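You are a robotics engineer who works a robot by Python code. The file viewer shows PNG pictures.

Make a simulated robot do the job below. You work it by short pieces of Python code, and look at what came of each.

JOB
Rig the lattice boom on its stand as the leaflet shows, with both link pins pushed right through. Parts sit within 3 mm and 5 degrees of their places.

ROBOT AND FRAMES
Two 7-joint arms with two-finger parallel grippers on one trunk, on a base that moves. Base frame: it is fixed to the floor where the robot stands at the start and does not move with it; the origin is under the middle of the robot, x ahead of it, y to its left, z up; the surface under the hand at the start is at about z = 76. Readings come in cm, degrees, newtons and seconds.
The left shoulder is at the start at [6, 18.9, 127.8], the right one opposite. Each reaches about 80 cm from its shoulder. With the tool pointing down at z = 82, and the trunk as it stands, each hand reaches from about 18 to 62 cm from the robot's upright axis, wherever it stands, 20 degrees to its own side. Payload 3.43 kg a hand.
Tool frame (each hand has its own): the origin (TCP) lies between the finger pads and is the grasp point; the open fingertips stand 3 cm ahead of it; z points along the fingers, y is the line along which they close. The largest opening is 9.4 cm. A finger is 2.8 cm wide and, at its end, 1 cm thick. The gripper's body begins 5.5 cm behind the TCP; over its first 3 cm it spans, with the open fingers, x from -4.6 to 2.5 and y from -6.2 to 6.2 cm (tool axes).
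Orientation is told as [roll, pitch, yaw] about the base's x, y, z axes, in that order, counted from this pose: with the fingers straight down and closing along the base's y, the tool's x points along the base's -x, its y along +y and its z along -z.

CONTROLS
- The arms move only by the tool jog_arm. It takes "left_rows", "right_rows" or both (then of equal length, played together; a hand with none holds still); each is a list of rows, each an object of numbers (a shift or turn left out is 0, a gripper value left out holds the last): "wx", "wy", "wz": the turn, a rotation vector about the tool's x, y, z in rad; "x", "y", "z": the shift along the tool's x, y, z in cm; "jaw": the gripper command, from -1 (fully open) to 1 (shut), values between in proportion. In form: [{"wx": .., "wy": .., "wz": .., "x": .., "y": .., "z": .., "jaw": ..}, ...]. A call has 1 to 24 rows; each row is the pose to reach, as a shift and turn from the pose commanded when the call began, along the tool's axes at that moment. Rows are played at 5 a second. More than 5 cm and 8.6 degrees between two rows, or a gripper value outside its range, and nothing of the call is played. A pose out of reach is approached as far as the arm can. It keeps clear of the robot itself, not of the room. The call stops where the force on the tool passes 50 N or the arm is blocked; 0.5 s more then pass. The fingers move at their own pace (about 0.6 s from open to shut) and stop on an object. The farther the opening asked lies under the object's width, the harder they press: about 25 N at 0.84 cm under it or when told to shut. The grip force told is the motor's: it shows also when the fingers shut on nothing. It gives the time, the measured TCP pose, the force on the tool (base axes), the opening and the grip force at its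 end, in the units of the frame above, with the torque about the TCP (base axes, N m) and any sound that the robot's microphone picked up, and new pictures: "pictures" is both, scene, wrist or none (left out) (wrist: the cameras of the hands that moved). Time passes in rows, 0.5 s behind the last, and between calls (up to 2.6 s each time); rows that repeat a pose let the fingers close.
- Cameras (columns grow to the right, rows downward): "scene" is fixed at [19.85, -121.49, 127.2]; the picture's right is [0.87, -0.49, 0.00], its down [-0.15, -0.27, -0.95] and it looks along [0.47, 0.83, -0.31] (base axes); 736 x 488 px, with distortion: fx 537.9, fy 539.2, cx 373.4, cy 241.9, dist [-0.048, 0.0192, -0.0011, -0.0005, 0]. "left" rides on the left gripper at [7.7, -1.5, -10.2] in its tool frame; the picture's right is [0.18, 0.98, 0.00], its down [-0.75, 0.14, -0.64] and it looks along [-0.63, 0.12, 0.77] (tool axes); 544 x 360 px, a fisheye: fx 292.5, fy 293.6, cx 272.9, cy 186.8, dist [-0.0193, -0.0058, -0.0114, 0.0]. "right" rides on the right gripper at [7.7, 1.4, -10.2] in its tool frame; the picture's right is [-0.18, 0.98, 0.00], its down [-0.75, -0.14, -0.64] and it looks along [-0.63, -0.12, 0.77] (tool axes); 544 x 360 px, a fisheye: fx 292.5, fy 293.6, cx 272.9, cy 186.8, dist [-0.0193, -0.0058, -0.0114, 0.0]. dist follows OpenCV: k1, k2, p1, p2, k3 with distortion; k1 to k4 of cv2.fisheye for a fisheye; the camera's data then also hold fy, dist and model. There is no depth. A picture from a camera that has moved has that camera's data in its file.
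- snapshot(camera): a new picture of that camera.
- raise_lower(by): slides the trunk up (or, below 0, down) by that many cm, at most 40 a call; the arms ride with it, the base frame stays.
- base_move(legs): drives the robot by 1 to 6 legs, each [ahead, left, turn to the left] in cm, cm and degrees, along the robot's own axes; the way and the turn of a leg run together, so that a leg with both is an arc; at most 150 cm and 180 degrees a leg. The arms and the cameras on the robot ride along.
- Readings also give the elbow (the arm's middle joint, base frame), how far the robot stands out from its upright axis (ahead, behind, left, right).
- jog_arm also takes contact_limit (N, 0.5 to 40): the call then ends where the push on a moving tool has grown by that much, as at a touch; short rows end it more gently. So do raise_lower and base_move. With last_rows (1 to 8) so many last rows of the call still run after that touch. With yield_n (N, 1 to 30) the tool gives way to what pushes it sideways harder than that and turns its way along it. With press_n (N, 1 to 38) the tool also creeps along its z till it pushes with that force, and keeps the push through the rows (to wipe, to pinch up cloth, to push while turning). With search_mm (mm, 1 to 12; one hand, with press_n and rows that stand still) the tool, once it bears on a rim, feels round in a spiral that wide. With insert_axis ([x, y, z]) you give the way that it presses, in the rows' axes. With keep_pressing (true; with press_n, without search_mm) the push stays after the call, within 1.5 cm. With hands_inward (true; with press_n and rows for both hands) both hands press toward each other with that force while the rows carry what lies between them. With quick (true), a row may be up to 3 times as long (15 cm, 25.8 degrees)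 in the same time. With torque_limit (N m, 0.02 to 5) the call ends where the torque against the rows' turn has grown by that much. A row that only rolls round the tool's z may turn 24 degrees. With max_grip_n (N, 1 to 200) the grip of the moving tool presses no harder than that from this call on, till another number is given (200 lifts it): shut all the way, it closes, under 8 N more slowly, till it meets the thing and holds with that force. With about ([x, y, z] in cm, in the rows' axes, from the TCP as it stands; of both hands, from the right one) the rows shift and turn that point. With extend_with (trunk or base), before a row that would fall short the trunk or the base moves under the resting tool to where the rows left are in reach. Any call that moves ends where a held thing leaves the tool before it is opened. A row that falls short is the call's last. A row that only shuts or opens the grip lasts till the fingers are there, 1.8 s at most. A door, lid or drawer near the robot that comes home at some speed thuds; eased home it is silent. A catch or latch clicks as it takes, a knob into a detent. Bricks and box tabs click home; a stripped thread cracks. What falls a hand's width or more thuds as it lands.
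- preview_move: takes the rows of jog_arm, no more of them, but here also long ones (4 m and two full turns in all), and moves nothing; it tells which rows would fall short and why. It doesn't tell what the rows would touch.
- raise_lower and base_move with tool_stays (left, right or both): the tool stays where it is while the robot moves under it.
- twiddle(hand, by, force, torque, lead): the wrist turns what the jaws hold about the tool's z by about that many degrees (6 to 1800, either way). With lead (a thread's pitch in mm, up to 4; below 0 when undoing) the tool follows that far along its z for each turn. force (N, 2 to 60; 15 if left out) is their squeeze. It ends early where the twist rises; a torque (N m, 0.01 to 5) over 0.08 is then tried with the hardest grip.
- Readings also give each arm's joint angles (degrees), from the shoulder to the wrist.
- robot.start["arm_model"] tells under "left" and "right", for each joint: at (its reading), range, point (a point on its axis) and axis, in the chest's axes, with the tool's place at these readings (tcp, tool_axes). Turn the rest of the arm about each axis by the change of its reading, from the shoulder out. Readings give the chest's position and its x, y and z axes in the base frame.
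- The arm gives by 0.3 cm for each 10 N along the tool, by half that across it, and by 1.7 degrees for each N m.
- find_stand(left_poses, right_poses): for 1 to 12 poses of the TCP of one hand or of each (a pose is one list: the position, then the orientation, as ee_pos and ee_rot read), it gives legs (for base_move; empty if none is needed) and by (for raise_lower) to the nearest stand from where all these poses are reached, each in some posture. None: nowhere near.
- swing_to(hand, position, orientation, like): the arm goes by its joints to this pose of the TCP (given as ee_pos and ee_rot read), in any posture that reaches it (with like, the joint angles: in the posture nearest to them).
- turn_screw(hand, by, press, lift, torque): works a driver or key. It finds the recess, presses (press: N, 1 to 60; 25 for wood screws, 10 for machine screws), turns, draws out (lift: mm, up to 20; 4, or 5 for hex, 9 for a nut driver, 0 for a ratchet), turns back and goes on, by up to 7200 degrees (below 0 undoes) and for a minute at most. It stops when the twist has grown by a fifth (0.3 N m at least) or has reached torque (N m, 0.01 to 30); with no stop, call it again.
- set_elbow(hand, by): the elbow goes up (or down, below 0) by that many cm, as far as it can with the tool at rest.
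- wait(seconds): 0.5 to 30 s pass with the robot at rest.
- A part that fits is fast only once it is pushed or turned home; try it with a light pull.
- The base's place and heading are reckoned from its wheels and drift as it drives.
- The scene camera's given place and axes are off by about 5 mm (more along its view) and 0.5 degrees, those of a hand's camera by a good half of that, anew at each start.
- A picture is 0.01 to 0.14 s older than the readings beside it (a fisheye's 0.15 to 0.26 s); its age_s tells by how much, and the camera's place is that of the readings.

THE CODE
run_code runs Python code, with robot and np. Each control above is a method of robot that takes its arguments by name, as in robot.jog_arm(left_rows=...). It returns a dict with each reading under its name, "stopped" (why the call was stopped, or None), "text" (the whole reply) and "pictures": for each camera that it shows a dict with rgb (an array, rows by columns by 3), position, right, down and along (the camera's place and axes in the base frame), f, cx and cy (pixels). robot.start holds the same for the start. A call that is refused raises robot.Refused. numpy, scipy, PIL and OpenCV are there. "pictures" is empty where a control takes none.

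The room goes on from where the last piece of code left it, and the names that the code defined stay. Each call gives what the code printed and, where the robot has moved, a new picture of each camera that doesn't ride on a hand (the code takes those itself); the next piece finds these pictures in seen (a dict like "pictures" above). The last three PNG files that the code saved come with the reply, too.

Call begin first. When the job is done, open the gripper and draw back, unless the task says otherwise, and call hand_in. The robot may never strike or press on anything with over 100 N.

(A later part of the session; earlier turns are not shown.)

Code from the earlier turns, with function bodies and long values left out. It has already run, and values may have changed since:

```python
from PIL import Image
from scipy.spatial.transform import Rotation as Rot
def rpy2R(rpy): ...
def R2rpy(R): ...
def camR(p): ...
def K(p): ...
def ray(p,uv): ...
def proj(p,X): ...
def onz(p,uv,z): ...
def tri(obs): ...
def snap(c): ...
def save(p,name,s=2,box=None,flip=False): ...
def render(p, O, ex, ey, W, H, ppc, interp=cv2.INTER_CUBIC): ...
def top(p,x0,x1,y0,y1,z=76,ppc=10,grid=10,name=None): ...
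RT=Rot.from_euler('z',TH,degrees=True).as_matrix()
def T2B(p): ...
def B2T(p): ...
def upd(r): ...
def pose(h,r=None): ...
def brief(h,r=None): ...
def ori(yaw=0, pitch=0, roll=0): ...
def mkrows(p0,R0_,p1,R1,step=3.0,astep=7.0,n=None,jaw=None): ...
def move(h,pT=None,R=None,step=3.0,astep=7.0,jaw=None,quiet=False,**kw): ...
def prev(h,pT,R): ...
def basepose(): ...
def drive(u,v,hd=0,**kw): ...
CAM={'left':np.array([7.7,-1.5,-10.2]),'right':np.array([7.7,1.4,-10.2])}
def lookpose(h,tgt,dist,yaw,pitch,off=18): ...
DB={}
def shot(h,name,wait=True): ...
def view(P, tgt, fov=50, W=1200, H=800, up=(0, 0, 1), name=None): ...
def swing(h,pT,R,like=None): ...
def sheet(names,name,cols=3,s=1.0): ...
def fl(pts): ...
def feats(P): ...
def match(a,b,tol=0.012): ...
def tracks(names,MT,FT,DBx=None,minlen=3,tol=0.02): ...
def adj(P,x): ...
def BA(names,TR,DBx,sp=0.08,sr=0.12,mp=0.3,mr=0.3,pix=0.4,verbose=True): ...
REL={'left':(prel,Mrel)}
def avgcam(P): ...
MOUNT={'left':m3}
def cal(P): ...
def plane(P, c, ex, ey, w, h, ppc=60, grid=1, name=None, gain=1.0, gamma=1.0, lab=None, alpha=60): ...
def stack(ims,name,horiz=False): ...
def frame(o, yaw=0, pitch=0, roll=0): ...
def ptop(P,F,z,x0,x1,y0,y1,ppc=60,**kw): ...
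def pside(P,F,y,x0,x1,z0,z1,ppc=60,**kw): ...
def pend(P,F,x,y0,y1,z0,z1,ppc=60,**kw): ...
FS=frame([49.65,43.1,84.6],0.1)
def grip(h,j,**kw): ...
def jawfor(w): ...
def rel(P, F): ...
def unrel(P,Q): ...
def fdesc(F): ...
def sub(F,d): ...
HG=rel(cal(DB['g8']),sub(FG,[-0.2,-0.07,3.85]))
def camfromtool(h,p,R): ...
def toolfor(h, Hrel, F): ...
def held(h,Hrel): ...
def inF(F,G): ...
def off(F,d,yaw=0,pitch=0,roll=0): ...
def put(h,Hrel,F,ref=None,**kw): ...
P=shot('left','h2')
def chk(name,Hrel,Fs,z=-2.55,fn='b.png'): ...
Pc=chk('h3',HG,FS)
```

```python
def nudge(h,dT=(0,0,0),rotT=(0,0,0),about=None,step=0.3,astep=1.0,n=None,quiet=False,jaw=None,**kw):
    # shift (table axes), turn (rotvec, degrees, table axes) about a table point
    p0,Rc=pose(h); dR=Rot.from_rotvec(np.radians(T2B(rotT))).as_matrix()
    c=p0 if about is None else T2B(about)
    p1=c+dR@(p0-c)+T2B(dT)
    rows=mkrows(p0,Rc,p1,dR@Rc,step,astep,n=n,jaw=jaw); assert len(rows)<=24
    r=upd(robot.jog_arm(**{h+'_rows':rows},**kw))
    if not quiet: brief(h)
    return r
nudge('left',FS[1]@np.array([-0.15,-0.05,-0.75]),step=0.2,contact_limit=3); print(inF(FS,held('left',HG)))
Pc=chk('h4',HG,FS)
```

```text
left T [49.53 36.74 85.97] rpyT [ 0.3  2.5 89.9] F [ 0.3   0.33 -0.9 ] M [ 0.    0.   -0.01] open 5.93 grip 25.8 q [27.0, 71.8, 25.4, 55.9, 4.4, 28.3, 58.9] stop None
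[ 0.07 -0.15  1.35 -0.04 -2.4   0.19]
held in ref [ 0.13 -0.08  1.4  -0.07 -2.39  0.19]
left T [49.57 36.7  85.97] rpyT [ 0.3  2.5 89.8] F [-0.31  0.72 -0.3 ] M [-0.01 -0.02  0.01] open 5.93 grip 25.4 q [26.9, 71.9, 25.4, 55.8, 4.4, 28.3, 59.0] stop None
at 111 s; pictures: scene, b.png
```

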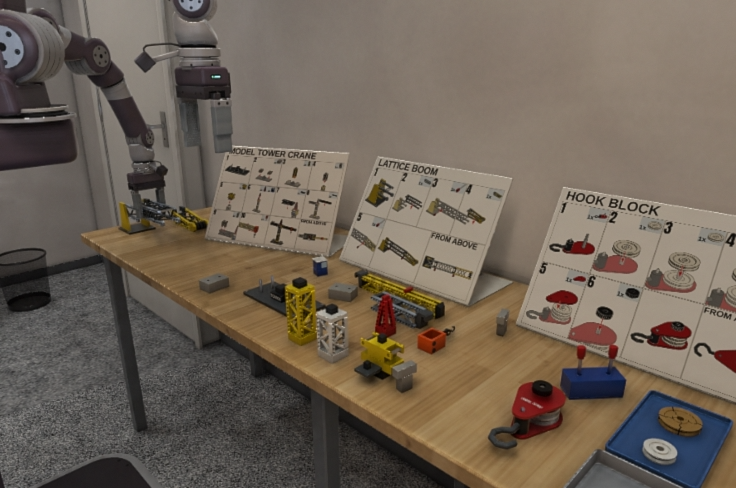

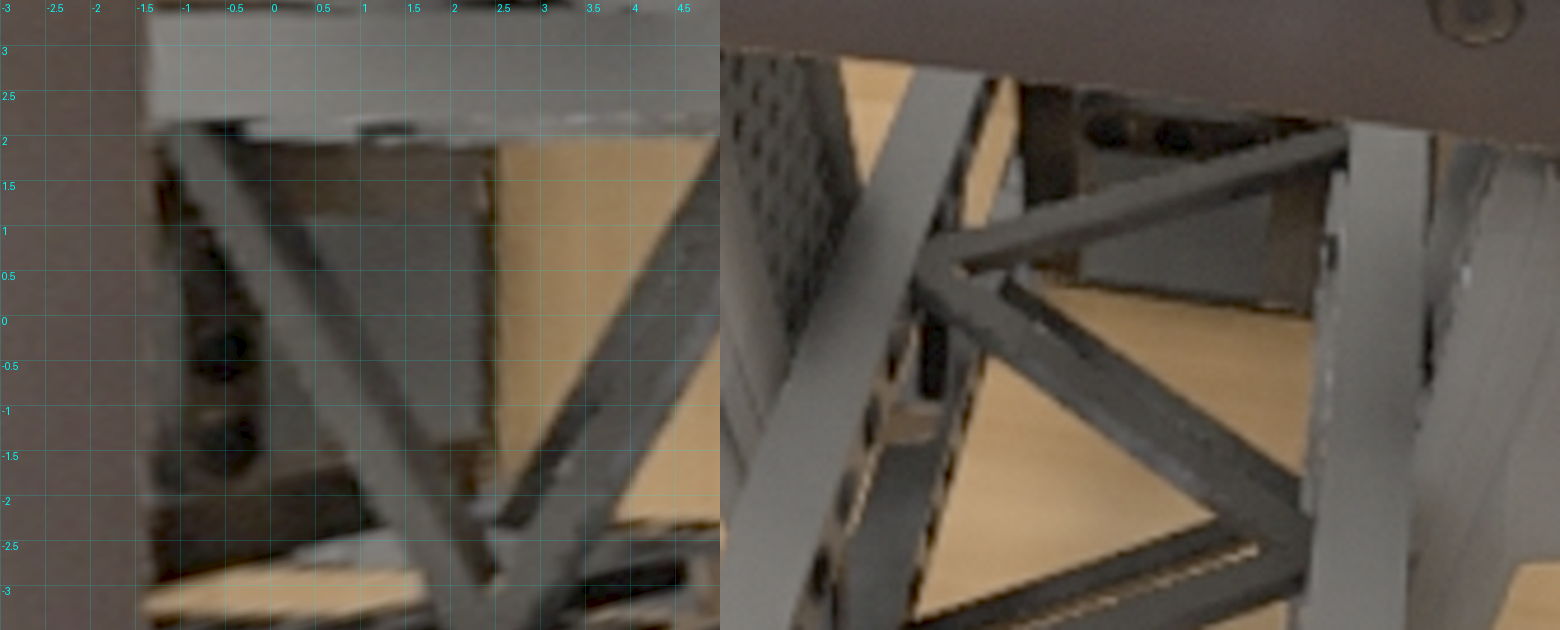

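```python
nudge('left',FS[1]@np.array([-0.03,0.03,-0.8]),step=0.1,contact_limit=3); print(inF(FS,held('left',HG)))
Pc=chk('h5',HG,FS)
```

```text
left T [49.48 36.7  85.29] rpyT [ 0.3  2.5 89.8] F [ 0.04 -0.22 -1.  ] M [ 0.03 -0.05  0.01] open 5.93 grip 24.4 q [26.9, 73.4, 25.1, 54.7, 4.5, 28.2, 58.9] stop None
[ 0.11 -0.19  0.67 -0.14 -2.4   0.19]
held in ref [ 0.09 -0.18  0.7  -0.11 -2.33  0.19]
left T [49.48 36.7  85.3 ] rpyT [ 0.3  2.5 89.8] F [-0.24  0.59 -0.4 ] M [0.03 0.02 0.02] open 5.93 grip 25.0 q [26.9, 73.4, 25.1, 54.7, 4.4, 28.2, 59.0] stop None
at 114 s; pictures: scene, b.png
```

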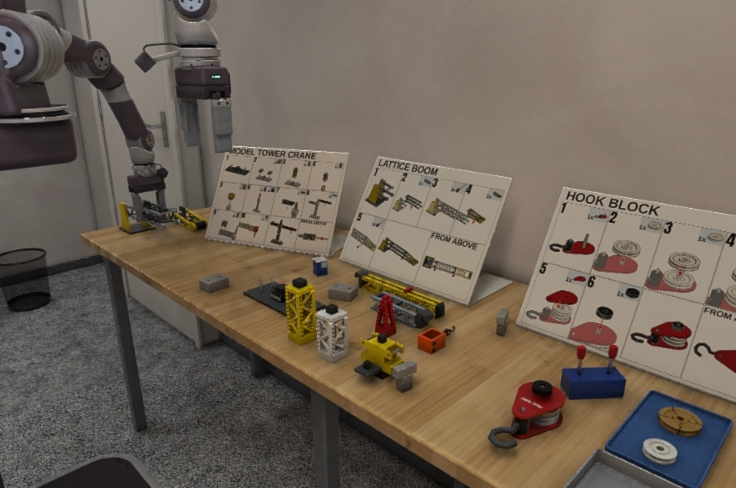

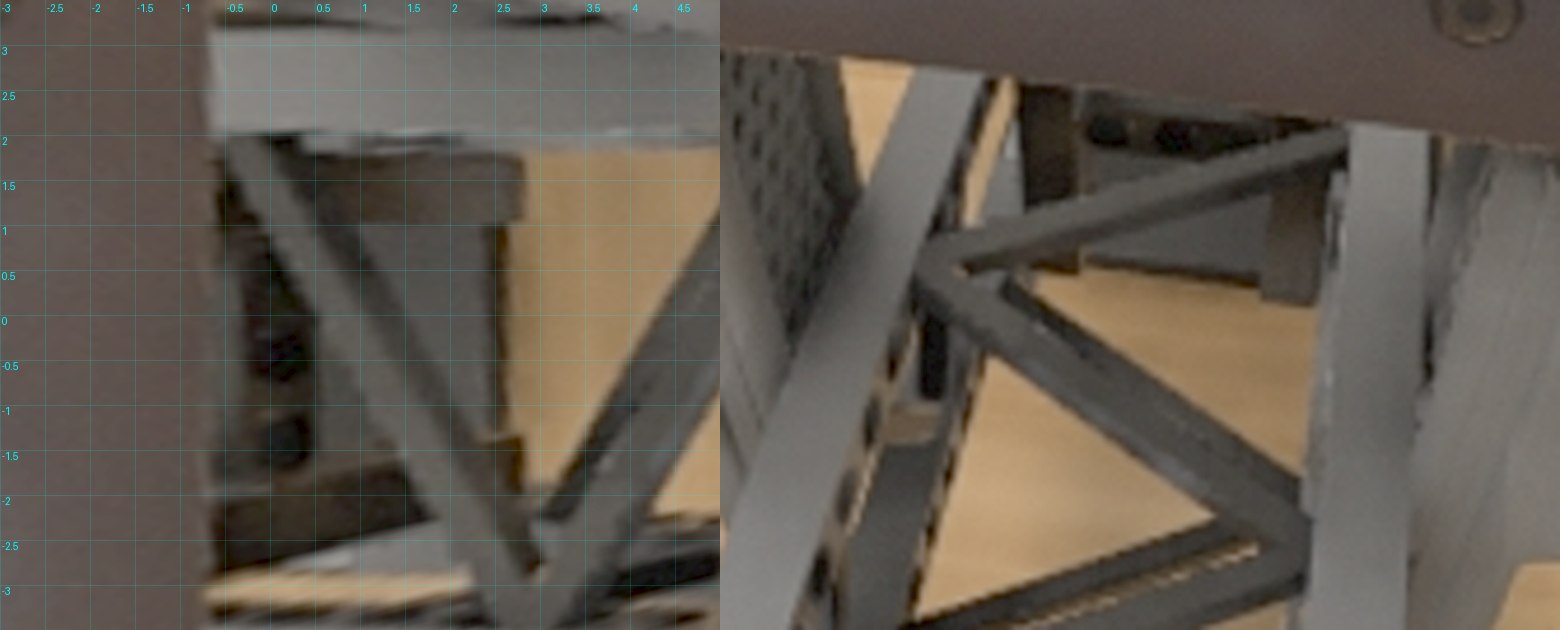

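```python
nudge('left',FS[1]@np.array([-0.05,0.08,-0.95]),step=0.08,contact_limit=2.5); print(inF(FS,held('left',HG)))
Pc=chk('h6',HG,FS)
```

```text
left T [49.78 36.86 84.46] rpyT [ 0.4  2.4 89.9] F [-0.62  0.39  0.3 ] M [0.1  0.02 0.04] open 5.93 grip 25.5 q [27.0, 75.8, 24.1, 52.7, 4.1, 28.7, 59.3] stop stopped in row 12 (left hand): the force on the tool changed by as much as was asked; the commanded pose now lies on the row's line, as far along as the tool got
[-0.04  0.1  -0.15 -0.04 -2.3   0.09]
held in ref [-0.    0.02 -0.07 -0.08 -2.31  0.22]
left T [49.75 36.89 84.46] rpyT [ 0.3  2.4 89.9] F [ 0.67 -0.2   0.5 ] M [0.06 0.   0.02] open 5.93 grip 24.9 q [27.1, 75.7, 24.3, 52.9, 4.3, 28.5, 59.0] stop None
at 117 s; pictures: scene, b.png
```

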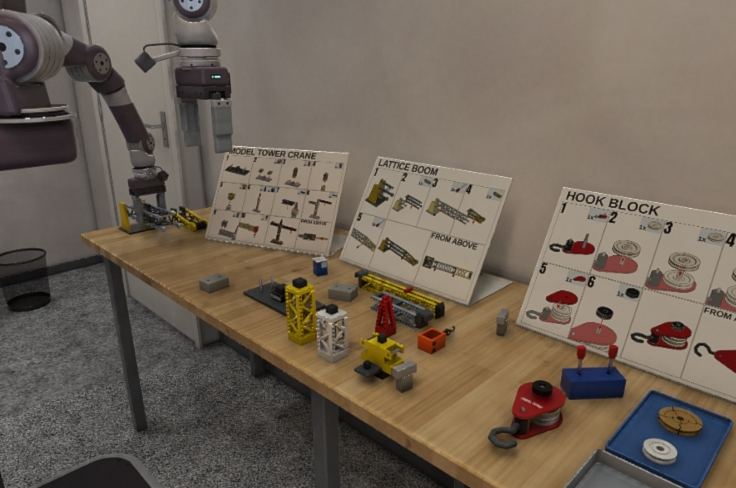

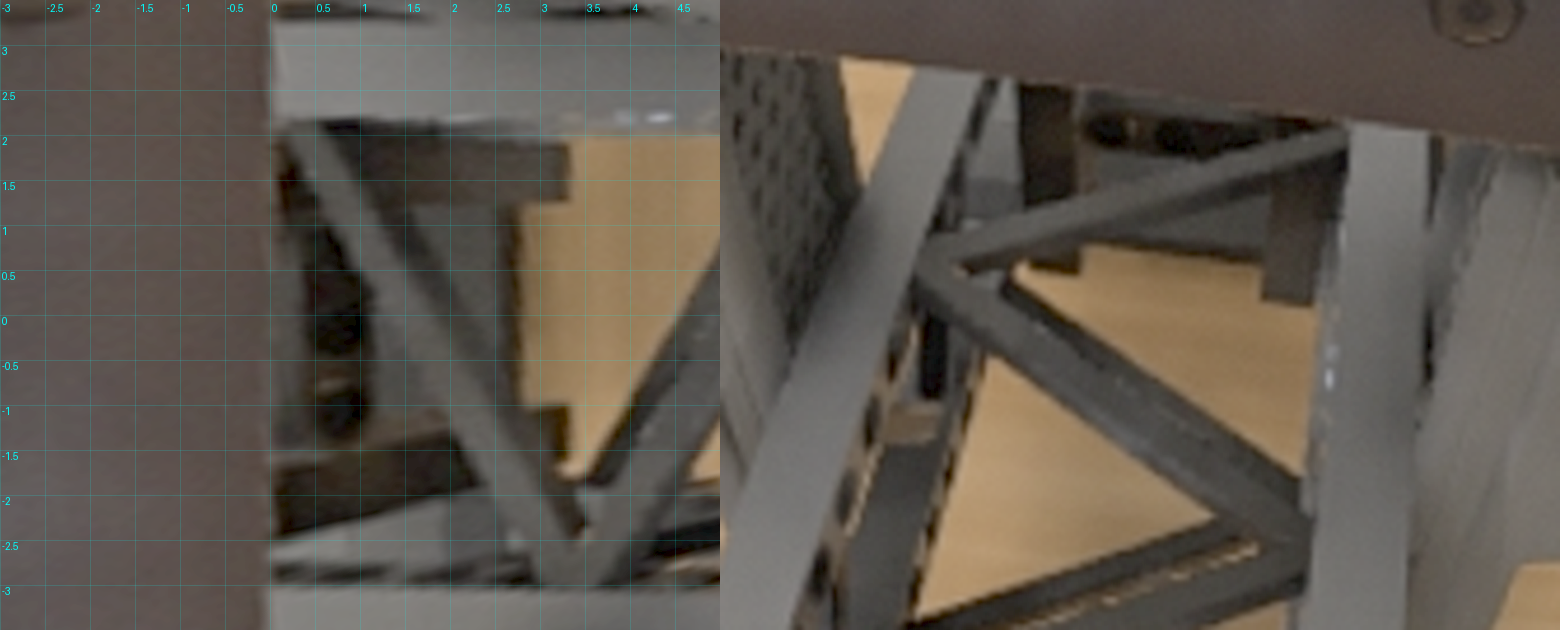

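```python
nudge('left',[-0.04,0,0.0],rotT=FS[1][:,1]*2.3,about=FS[0],n=10,contact_limit=3); print(inF(FS,held('left',HG)))
Pc=chk('h7',HG,FS)
```

```text
left T [49.61 36.79 84.29] rpyT [ 0.5  0.2 89.9] F [-0.51  0.04 -0.3 ] M [ 0.03  0.   -0.03] open 5.93 grip 25.2 q [26.1, 75.2, 24.9, 53.6, -0.2, 26.8, 63.9] stop None
[ 0.03 -0.07 -0.08 -0.04 -0.1  -0.  ]
held in ref [ 0.03 -0.06 -0.07 -0.14 -0.1  -0.08]
left T [49.63 36.78 84.3 ] rpyT [ 0.6  0.2 89.8] F [ 0.59 -0.48 -0.8 ] M [-0.01  0.01  0.  ] open 5.93 grip 24.9 q [26.0, 75.2, 24.9, 53.5, -0.2, 26.9, 63.9] stop None
at 120 s; pictures: scene, b.png
```

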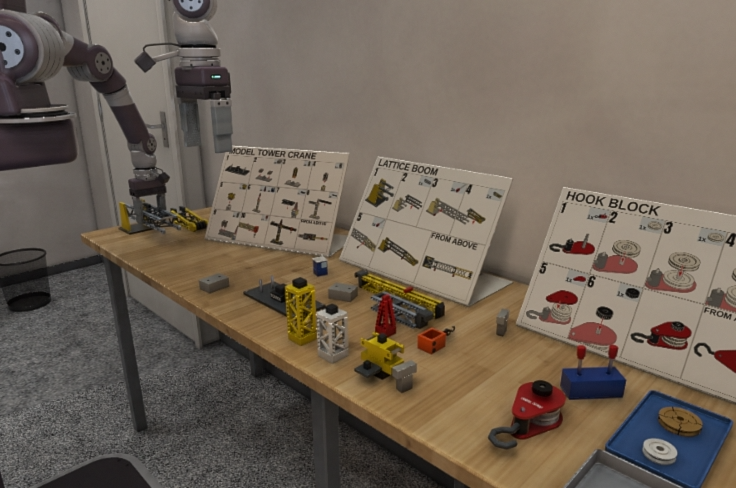

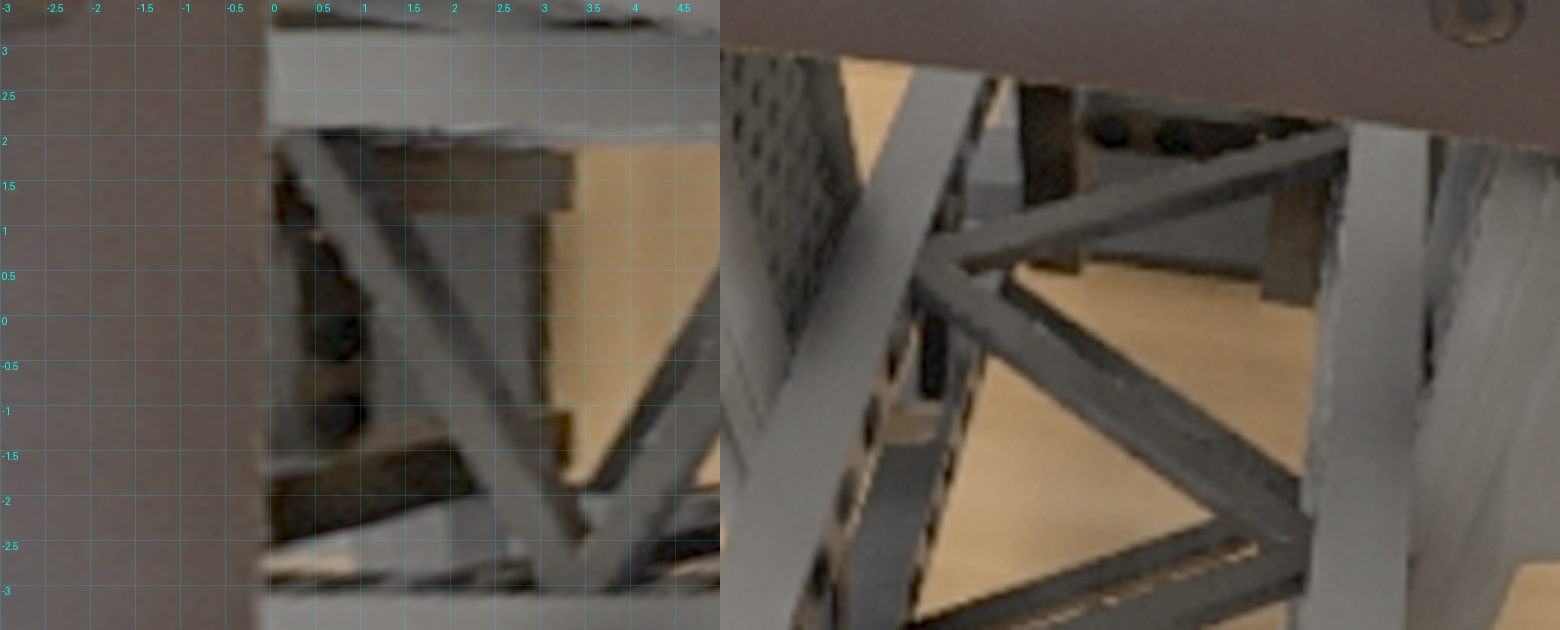

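```python
p_a=held('left',HG)[0]
r=nudge('left',FS[1]@np.array([0.5,0,0]),n=10,contact_limit=3); print(inF(FS,held('left',HG)))
upd(robot.wait(seconds=1)); brief('left')
```

```text
left T [49.62 36.64 84.21] rpyT [ 0.6  0.2 89.9] F [-0.7   0.83 -0.1 ] M [0.04 0.02 0.04] open 5.93 grip 25.0 q [26.0, 75.4, 24.8, 53.4, -0.2, 26.9, 64.0] stop stopped in row 4 (left hand): the force on the tool changed by as much as was asked; the commanded pose now lies on the row's line, as far along as the tool got
[ 0.18 -0.06 -0.16 -0.04 -0.1  -0.1 ]
left T [49.63 36.64 84.2 ] rpyT [ 0.6  0.2 89.9] F [-0.27  1.95  0.2 ] M [ 0.07 -0.   -0.01] open 5.93 grip 24.7 q [26.0, 75.4, 24.8, 53.4, -0.2, 26.9, 64.0] stop None
at 122 s; pictures: scene
```

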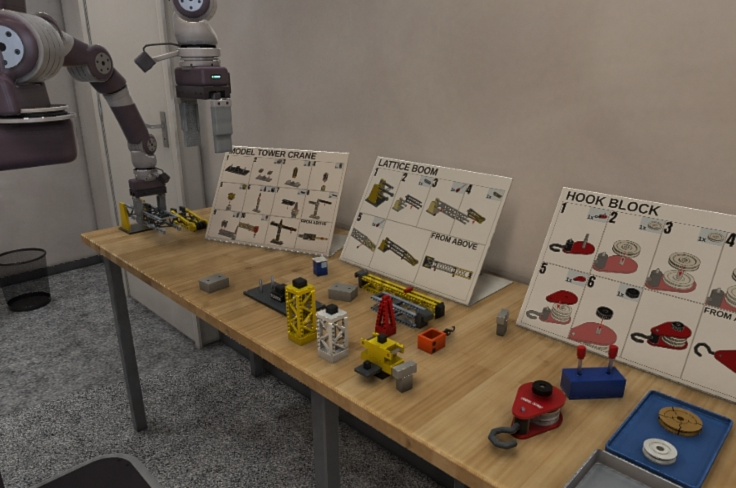

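```python
nudge('left',FS[1]@np.array([-0.08,0,0]),n=2)
r=upd(robot.jog_arm(left_rows=[dict(jaw=float(jawfor(w))) for w in [5.4,5.7,5.9,6.1,6.4,6.8,7.5,8.5,9.4,9.4]])); brief('left'); print(r['text'][-300:])
P=shot('left','h8'); 
p=B2T(pose('left')[0]); move('left',[p[0],p[1],93],ori(90,0),step=1.5,contact_limit=5)
P=shot('left','h9'); Pc=cal(P); ptop(Pc,FS,0.36,-5,15,-4,4,ppc=70,gamma=0.7,name='a.png')
```

```text
left T [49.57 36.65 84.17] rpyT [ 0.6  0.2 89.8] F [-1.07 -0.11 -1.5 ] M [ 0.02 -0.03  0.02] open 5.93 grip 25.0 q [26.1, 75.4, 24.8, 53.4, -0.2, 26.9, 63.9] stop None
left T [49.59 36.68 84.22] rpyT [ 0.2  0.4 89.9] F [ 0.51 -0.04  0.  ] M [ 0.02  0.01 -0.01] open 9.39 grip 0.0 q [26.2, 75.3, 24.9, 53.5, 0.4, 26.7, 63.2] stop None
llow a turn about the tool's z of: [230.0, -100.0]
trunk travel left (down, up): [-87.0, 12.0]
robot x, y, heading: [3.0, -1.26, 16.3]
stands out: [53.1, 26.4, 44.0, 41.6]
chest position: [3.44, -1.13, 129.76]
chest axes: [[0.9602, 0.2793, -0.0014], [-0.2793, 0.9602, -0.0003], [0.0013, 0.0007, 1.0]]
left T [49.55 36.75 92.98] rpyT [ 0.5  0.  90.2] F [ 0.86 -0.98 -0.2 ] M [ 0.    0.01 -0.01] open 9.39 grip 0.0 q [26.1, 58.4, 27.7, 65.5, -0.3, 28.8, 64.4] stop None
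at 131 s; pictures: scene, a.png
```

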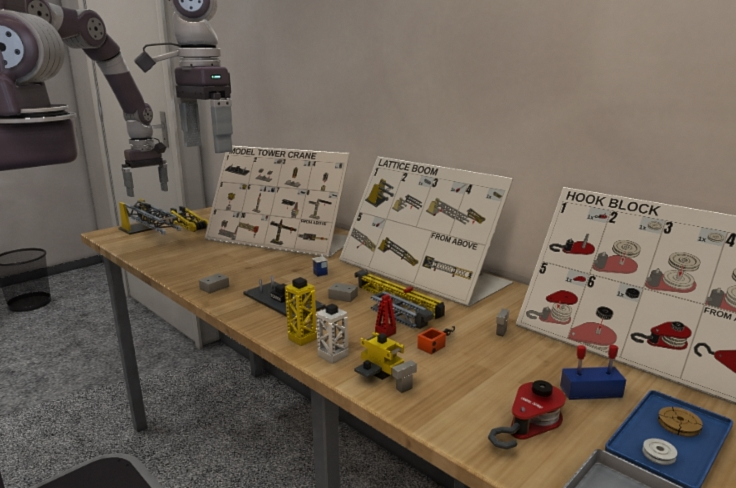

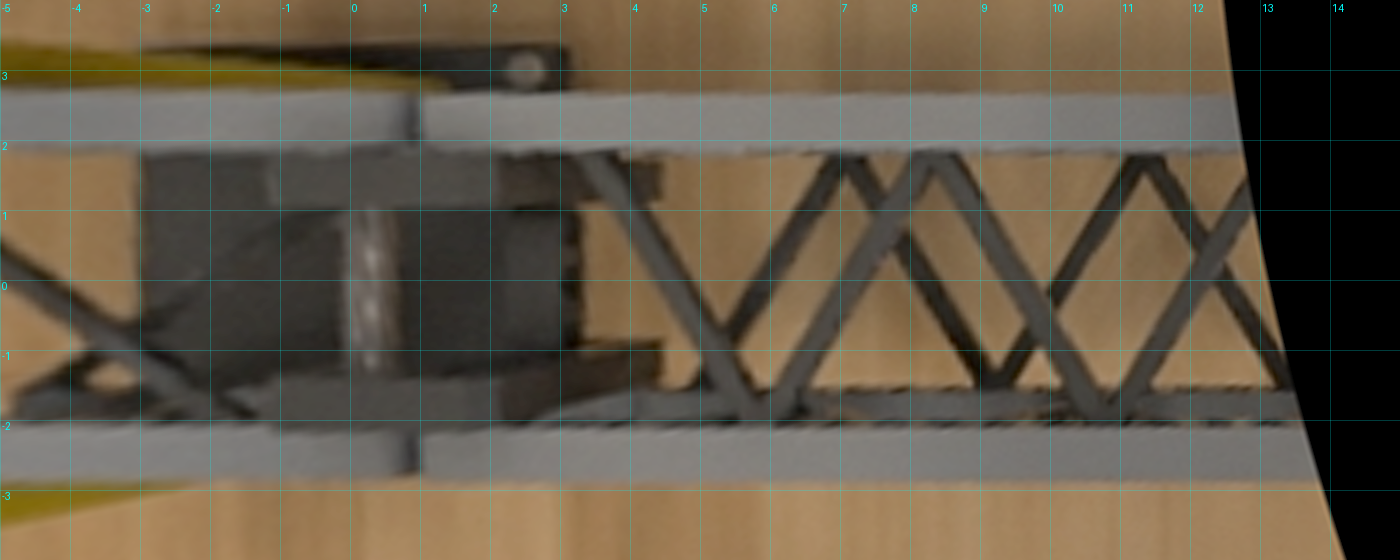

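```python
move('left',[44,38,99],ori(20,15),astep=8)
R=ori(0,58); cam=np.array([28.5,41.5,81.9]); pt=B2T(T2B(cam)-R@CAM['left']); print(pt)
prev('left',[pt[0]-3,pt[1],94],R)
move('left',[pt[0]-3,pt[1],94],R)
prev('left',pt,R)
move('left',[pt[0]-2,pt[1],pt[2]],R,step=2,contact_limit=5)
P=shot('left','e1'); Pc=cal(P); save(P,'b.png',2.5,flip=True)
pside(Pc,FS,-2.8,-3,6,-5,1.5,ppc=130,gamma=0.7,name='a.png',alpha=30); print(B2T(Pc['position']))
```

```text
left T [44.1  38.02 99.  ] rpyT [ -0.  -15.2  20.2] F [ 0.   0.  -0.2] M [-0.03 -0.02  0.04] open 9.39 grip 0.0 q [32.7, 23.6, 60.1, 74.3, 25.6, 7.9, -37.6] stop None
[41.23 43.   83.02]
every row is in reach
left T [38.01 43.15 94.01] rpyT [  0.2 -57.9  -0.6] F [ 1.7 -0.6 -0.1] M [ 0.    0.01 -0.01] open 9.39 grip 0.1 q [65.8, 33.7, 88.5, 47.0, 107.0, 54.2, -167.9] stop None
every row is in reach
left T [39.56 42.97 83.17] rpyT [  0.2 -57.9  -0. ] F [ 0.41 -0.02 -1.2 ] M [0.   0.   0.01] open 9.39 grip 0.2 q [62.9, 66.0, 83.0, 17.9, 108.9, 52.8, -165.5] stop None
[26.68 41.59 82.08]
at 141 s; pictures: scene, b.png, a.png
```

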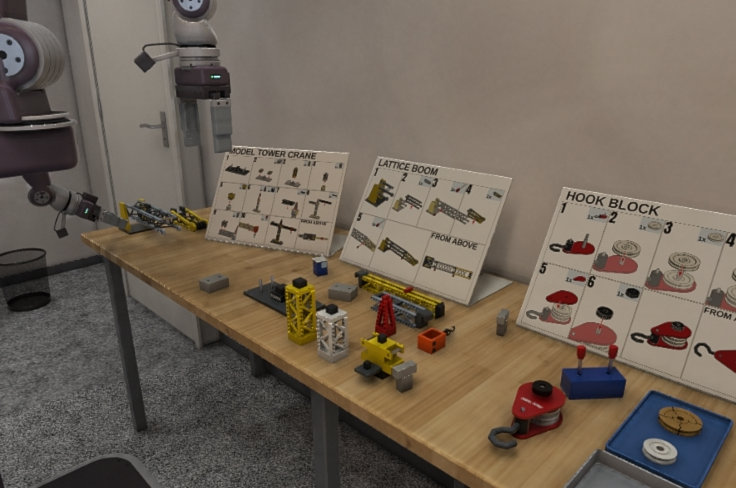

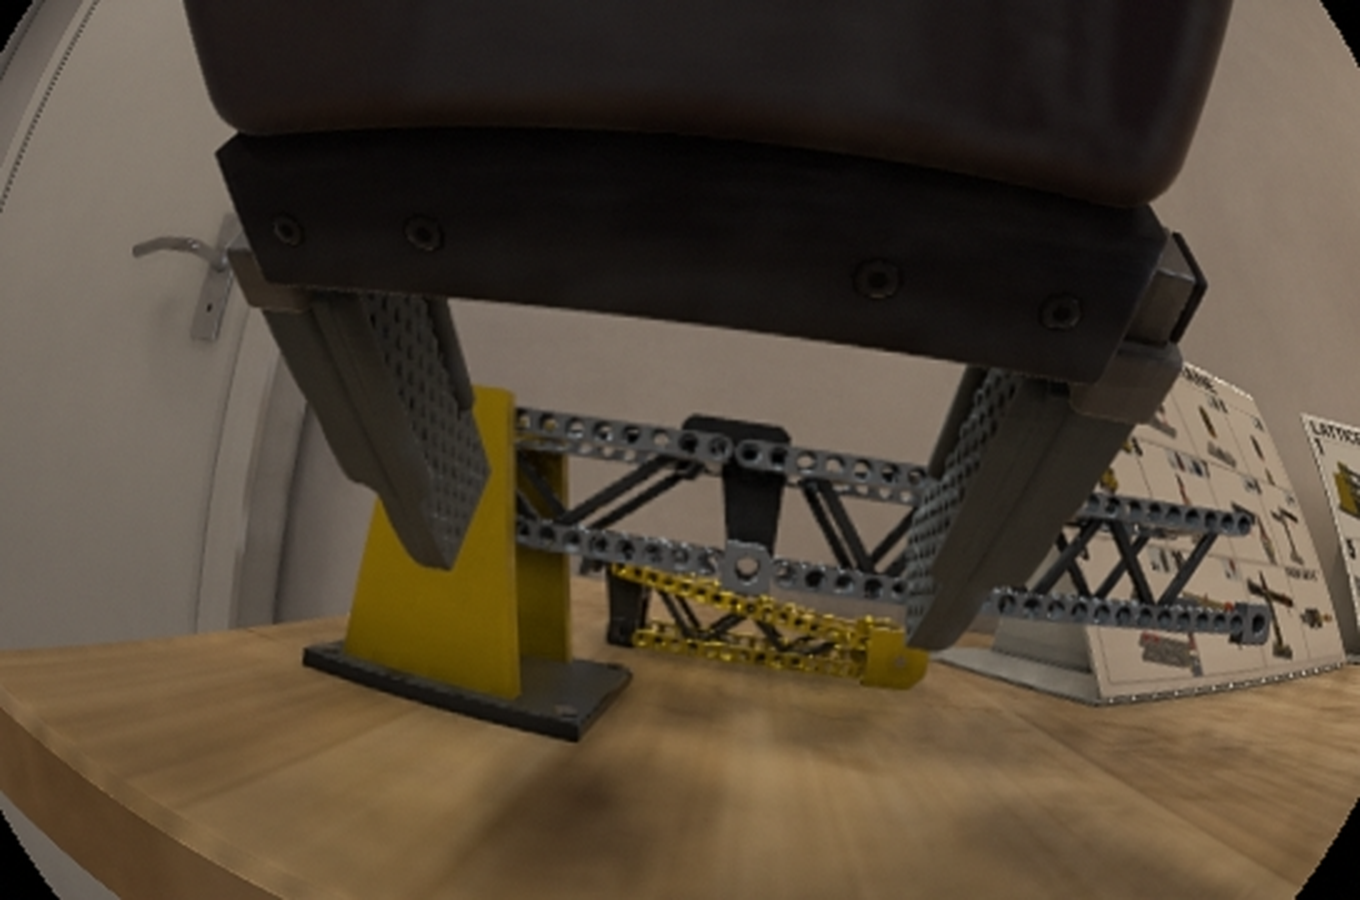

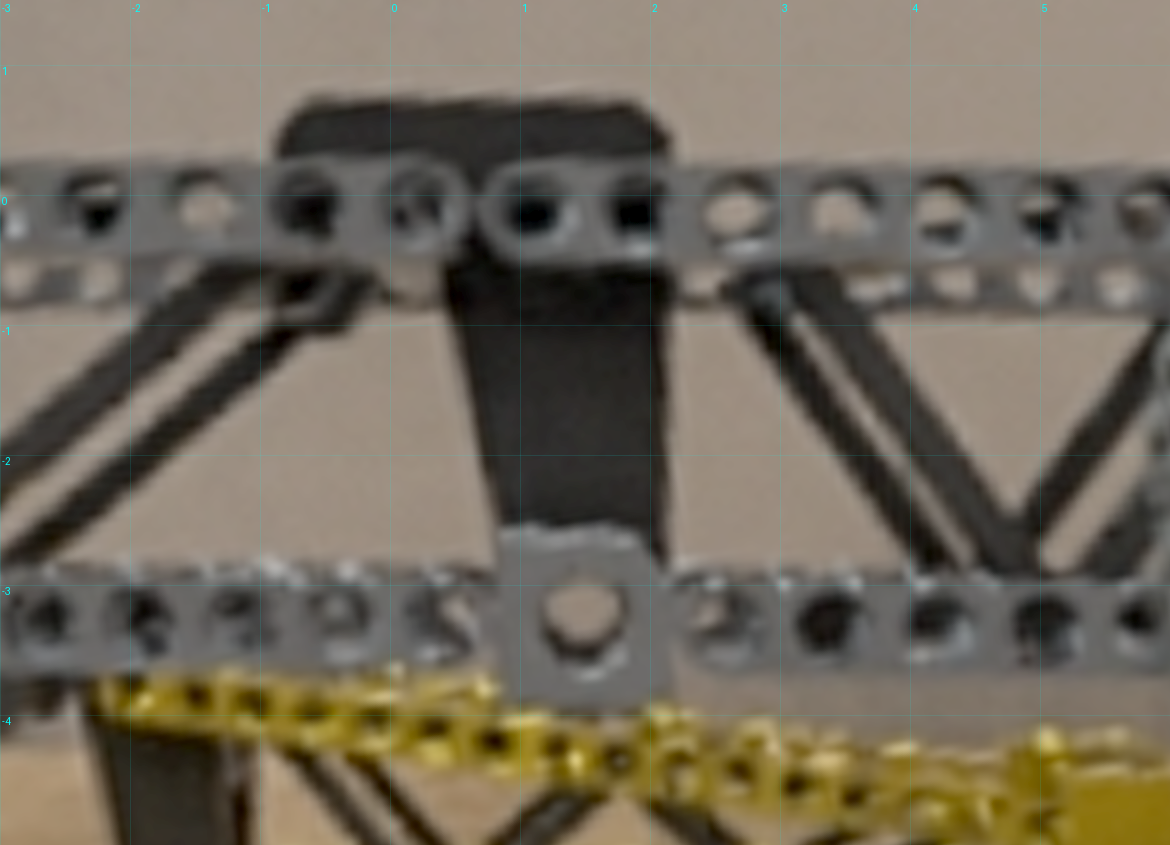

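```python
move('left',[37,43,100],R,step=2.5)
swing('left',[38,20,110],ori(0,0),[5,15,30,105,0,30,-5])
move('right',[30,-36,114],ori(-70,35),astep=8)
P=snap('right'); save(P,'a.png',2.5,flip=True)
move('right',[26,-36,116],ori(0,0),astep=8)
```

```text
left T [ 36.82  43.17 100.05] rpyT [ -0.1 -57.9   0.2] F [0.03 0.1  0.5 ] M [ 0.04 -0.   -0.02] open 9.39 grip 0.1 q [68.1, 17.5, 92.1, 56.5, 102.7, 53.8, -163.9] stop None
left T [ 37.94  19.95 109.95] rpyT [ 0.2  0.1 -0.1] F [ 0.29 -0.08  1.1 ] M [ 0.    0.   -0.05] open 9.39 grip 0.0 q [6.1, 3.3, 44.4, 108.0, -0.3, 24.2, -5.8] stop None
right T [ 30.05 -36.07 114.12] rpyT [ -0.2 -35.2 -69.8] F [-0.58  0.17 -1.  ] M [-0.02 -0.02 -0.03] open 9.41 grip 0.1 q [13.3, -18.9, 53.6, 129.3, -99.3, 29.3, 151.8] stop None
right T [ 25.93 -36.03 116.06] rpyT [ 0.2 -0.3 -0.3] F [-0.28 -0.23 -0.7 ] M [ 0.03 -0.01  0.05] open 9.41 grip 0.0 q [41.6, 4.3, 7.5, 142.5, 0.7, 25.7, -42.0] stop None
at 152 s; pictures: scene, a.png
```

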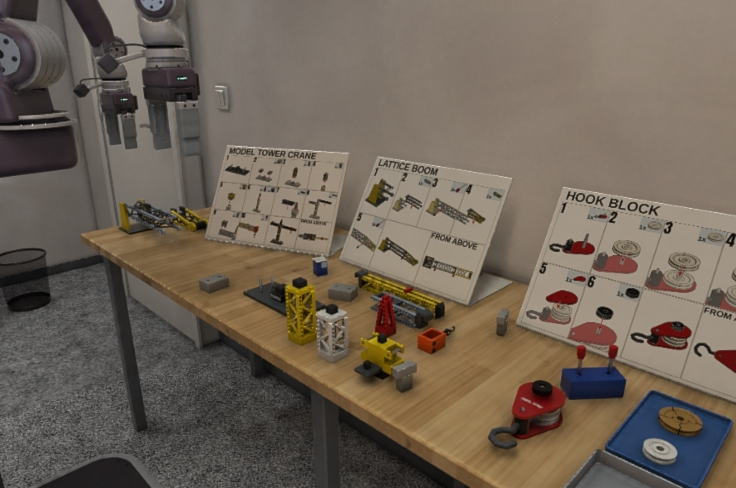

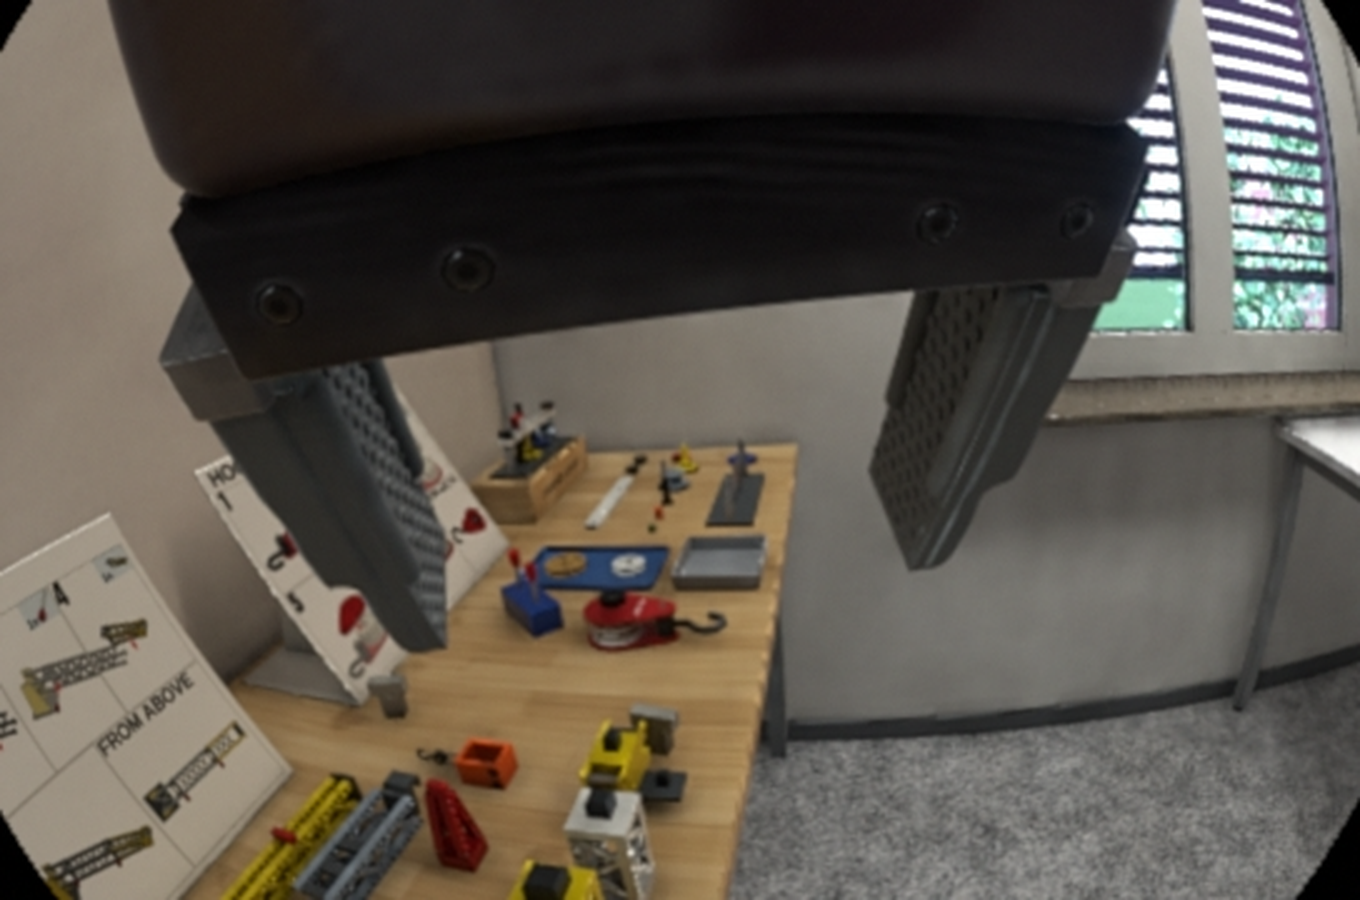

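```python
r=drive(3,-100); brief('left')
PB=[65,-95,83]
pt,R=lookpose('left',PB,30,0,12); print(pt); prev('left',pt,R)
move('left',pt,R); P=shot('left','p1'); view(cal(P),PB,55,1200,800,name='a.png')
```

```text
base [   3.34 -102.01    1.1 ] None
left T [ 37.93 -79.01 109.94] rpyT [0.  0.  1.4] F [-0.02 -0.41 -0.4 ] M [-0.02 -0.01  0.  ] open 9.39 grip 0.1 q [6.1, 4.3, 39.7, 111.0, -0.1, 24.9, -6.0] stop None
[ 59.68 -95.3  100.56]
every row is in reach
left T [ 59.53 -95.48 100.71] rpyT [ -0.  -12.1  -0.3] F [-0.38  1.57  0.  ] M [ 0.03 -0.01  0.  ] open 9.39 grip 0.0 q [-16.4, 48.4, 28.4, 63.9, -6.7, 27.7, 20.5] stop None
at 160 s; pictures: scene, a.png
```

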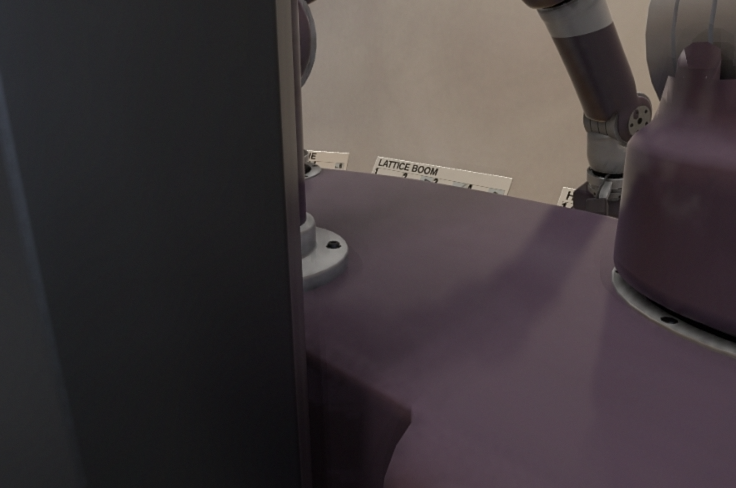

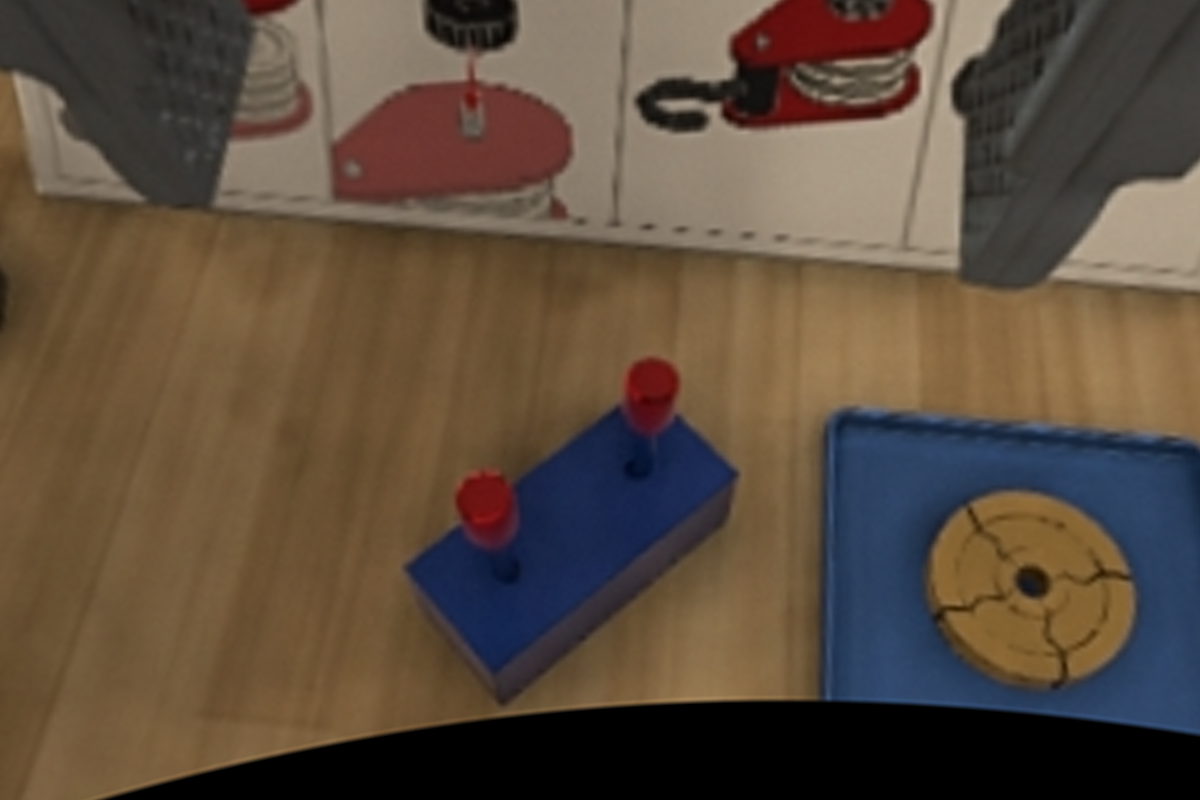

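```python
PB=[64.5,-94,84]
pt,R=lookpose('left',PB,23,0,33); print(pt)
move('left',pt,R); P=shot('left','p2'); V2=view(cal(P),PB,45,1200,800,name='a.png')
pt,R=lookpose('left',PB,23,-45,22); print(pt); prev('left',pt,R)
move('left',pt,R); P=shot('left','p3'); V3=view(cal(P),PB,45,1200,800,name='b.png')
V1=view(cal(DB['p1']),[65,-95,83],55,1200,800)
```

```text
[ 58.67 -93.88  94.09]
left T [ 58.72 -93.95  94.13] rpyT [ -0.2 -33.1   0.1] F [ 0.33 -0.3  -0.2 ] M [ 0.02 -0.02  0.02] open 9.39 grip 0.0 q [-17.1, 34.8, 84.8, 23.6, -61.7, 9.6, 74.8] stop None
[ 61.9  -91.23  95.01]
every row is in reach
left T [ 61.78 -91.15  94.88] rpyT [ -0.  -22.1 -44.9] F [ 0.03  0.82 -0.4 ] M [ 0.04  0.05 -0.05] open 9.39 grip 0.1 q [-4.5, 74.6, -7.6, 83.8, -129.5, -18.9, 91.6] stop None
at 165 s; pictures: scene, a.png, b.png
```

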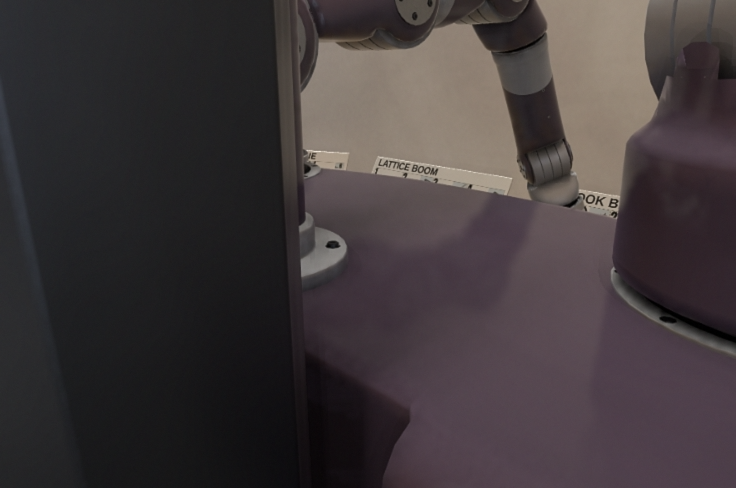

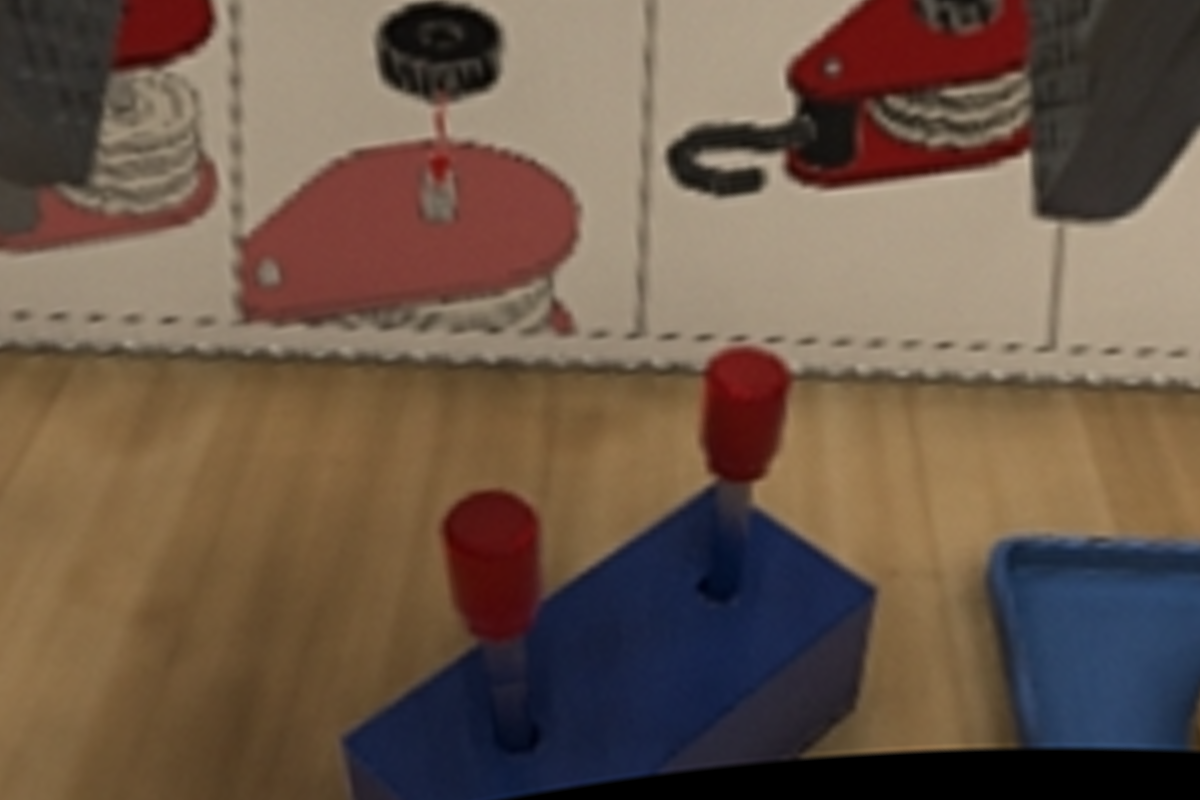

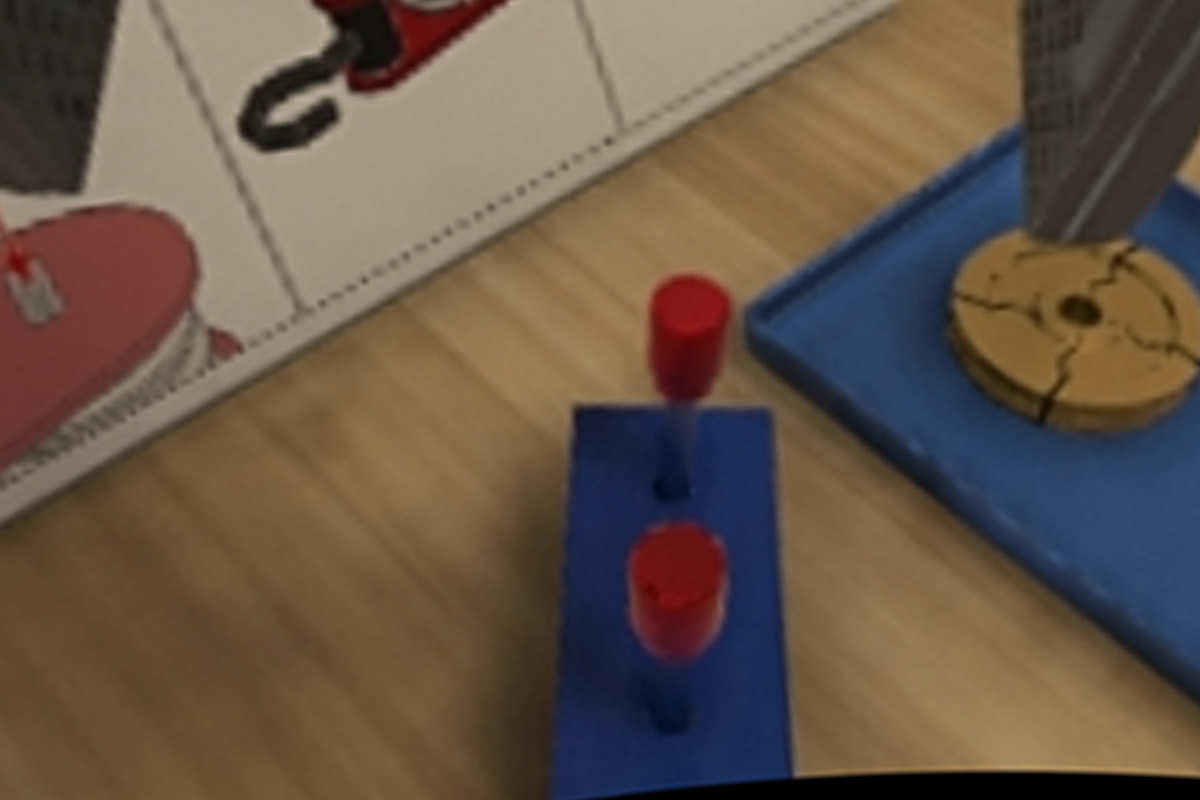

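```python
pts=dict(topA=[(486,497),(492,527),(678,563)],topB=[(652,381),(748,374),(690,304)],holeA=[(507,568),(517,736),(671,716)],holeB=[(637,467),(718,587),(672,488)])
XP={}
for k,v in pts.items():
    X,e=tri(list(zip([V1,V2,V3],v))); XP[k]=B2T(X); print(k,XP[k],e)
ims=[]
for k in 'AB':
    c=XP['hole'+k]+[0,0,2.5]
    ims.append(plane(cal(DB['p2']),c,[0,-1,0],[0,0,1],4,7,ppc=90,gamma=0.6))
    ims.append(plane(cal(DB['p3']),c,[-0.707,-0.707,0],[0,0,1],4,7,ppc=90,gamma=0.6))
stack(ims,'a.png',True)
```

```text
topA [ 61.29 -92.7   84.23] [0.02 0.02 0.01]
topB [ 64.93 -96.33  84.32] [0.02 0.01 0.02]
holeA [ 61.38 -92.86  79.43] [0.06 0.02 0.05]
holeB [ 64.88 -96.1   79.49] [0.05 0.02 0.03]
at 165 s; pictures: a.png
```

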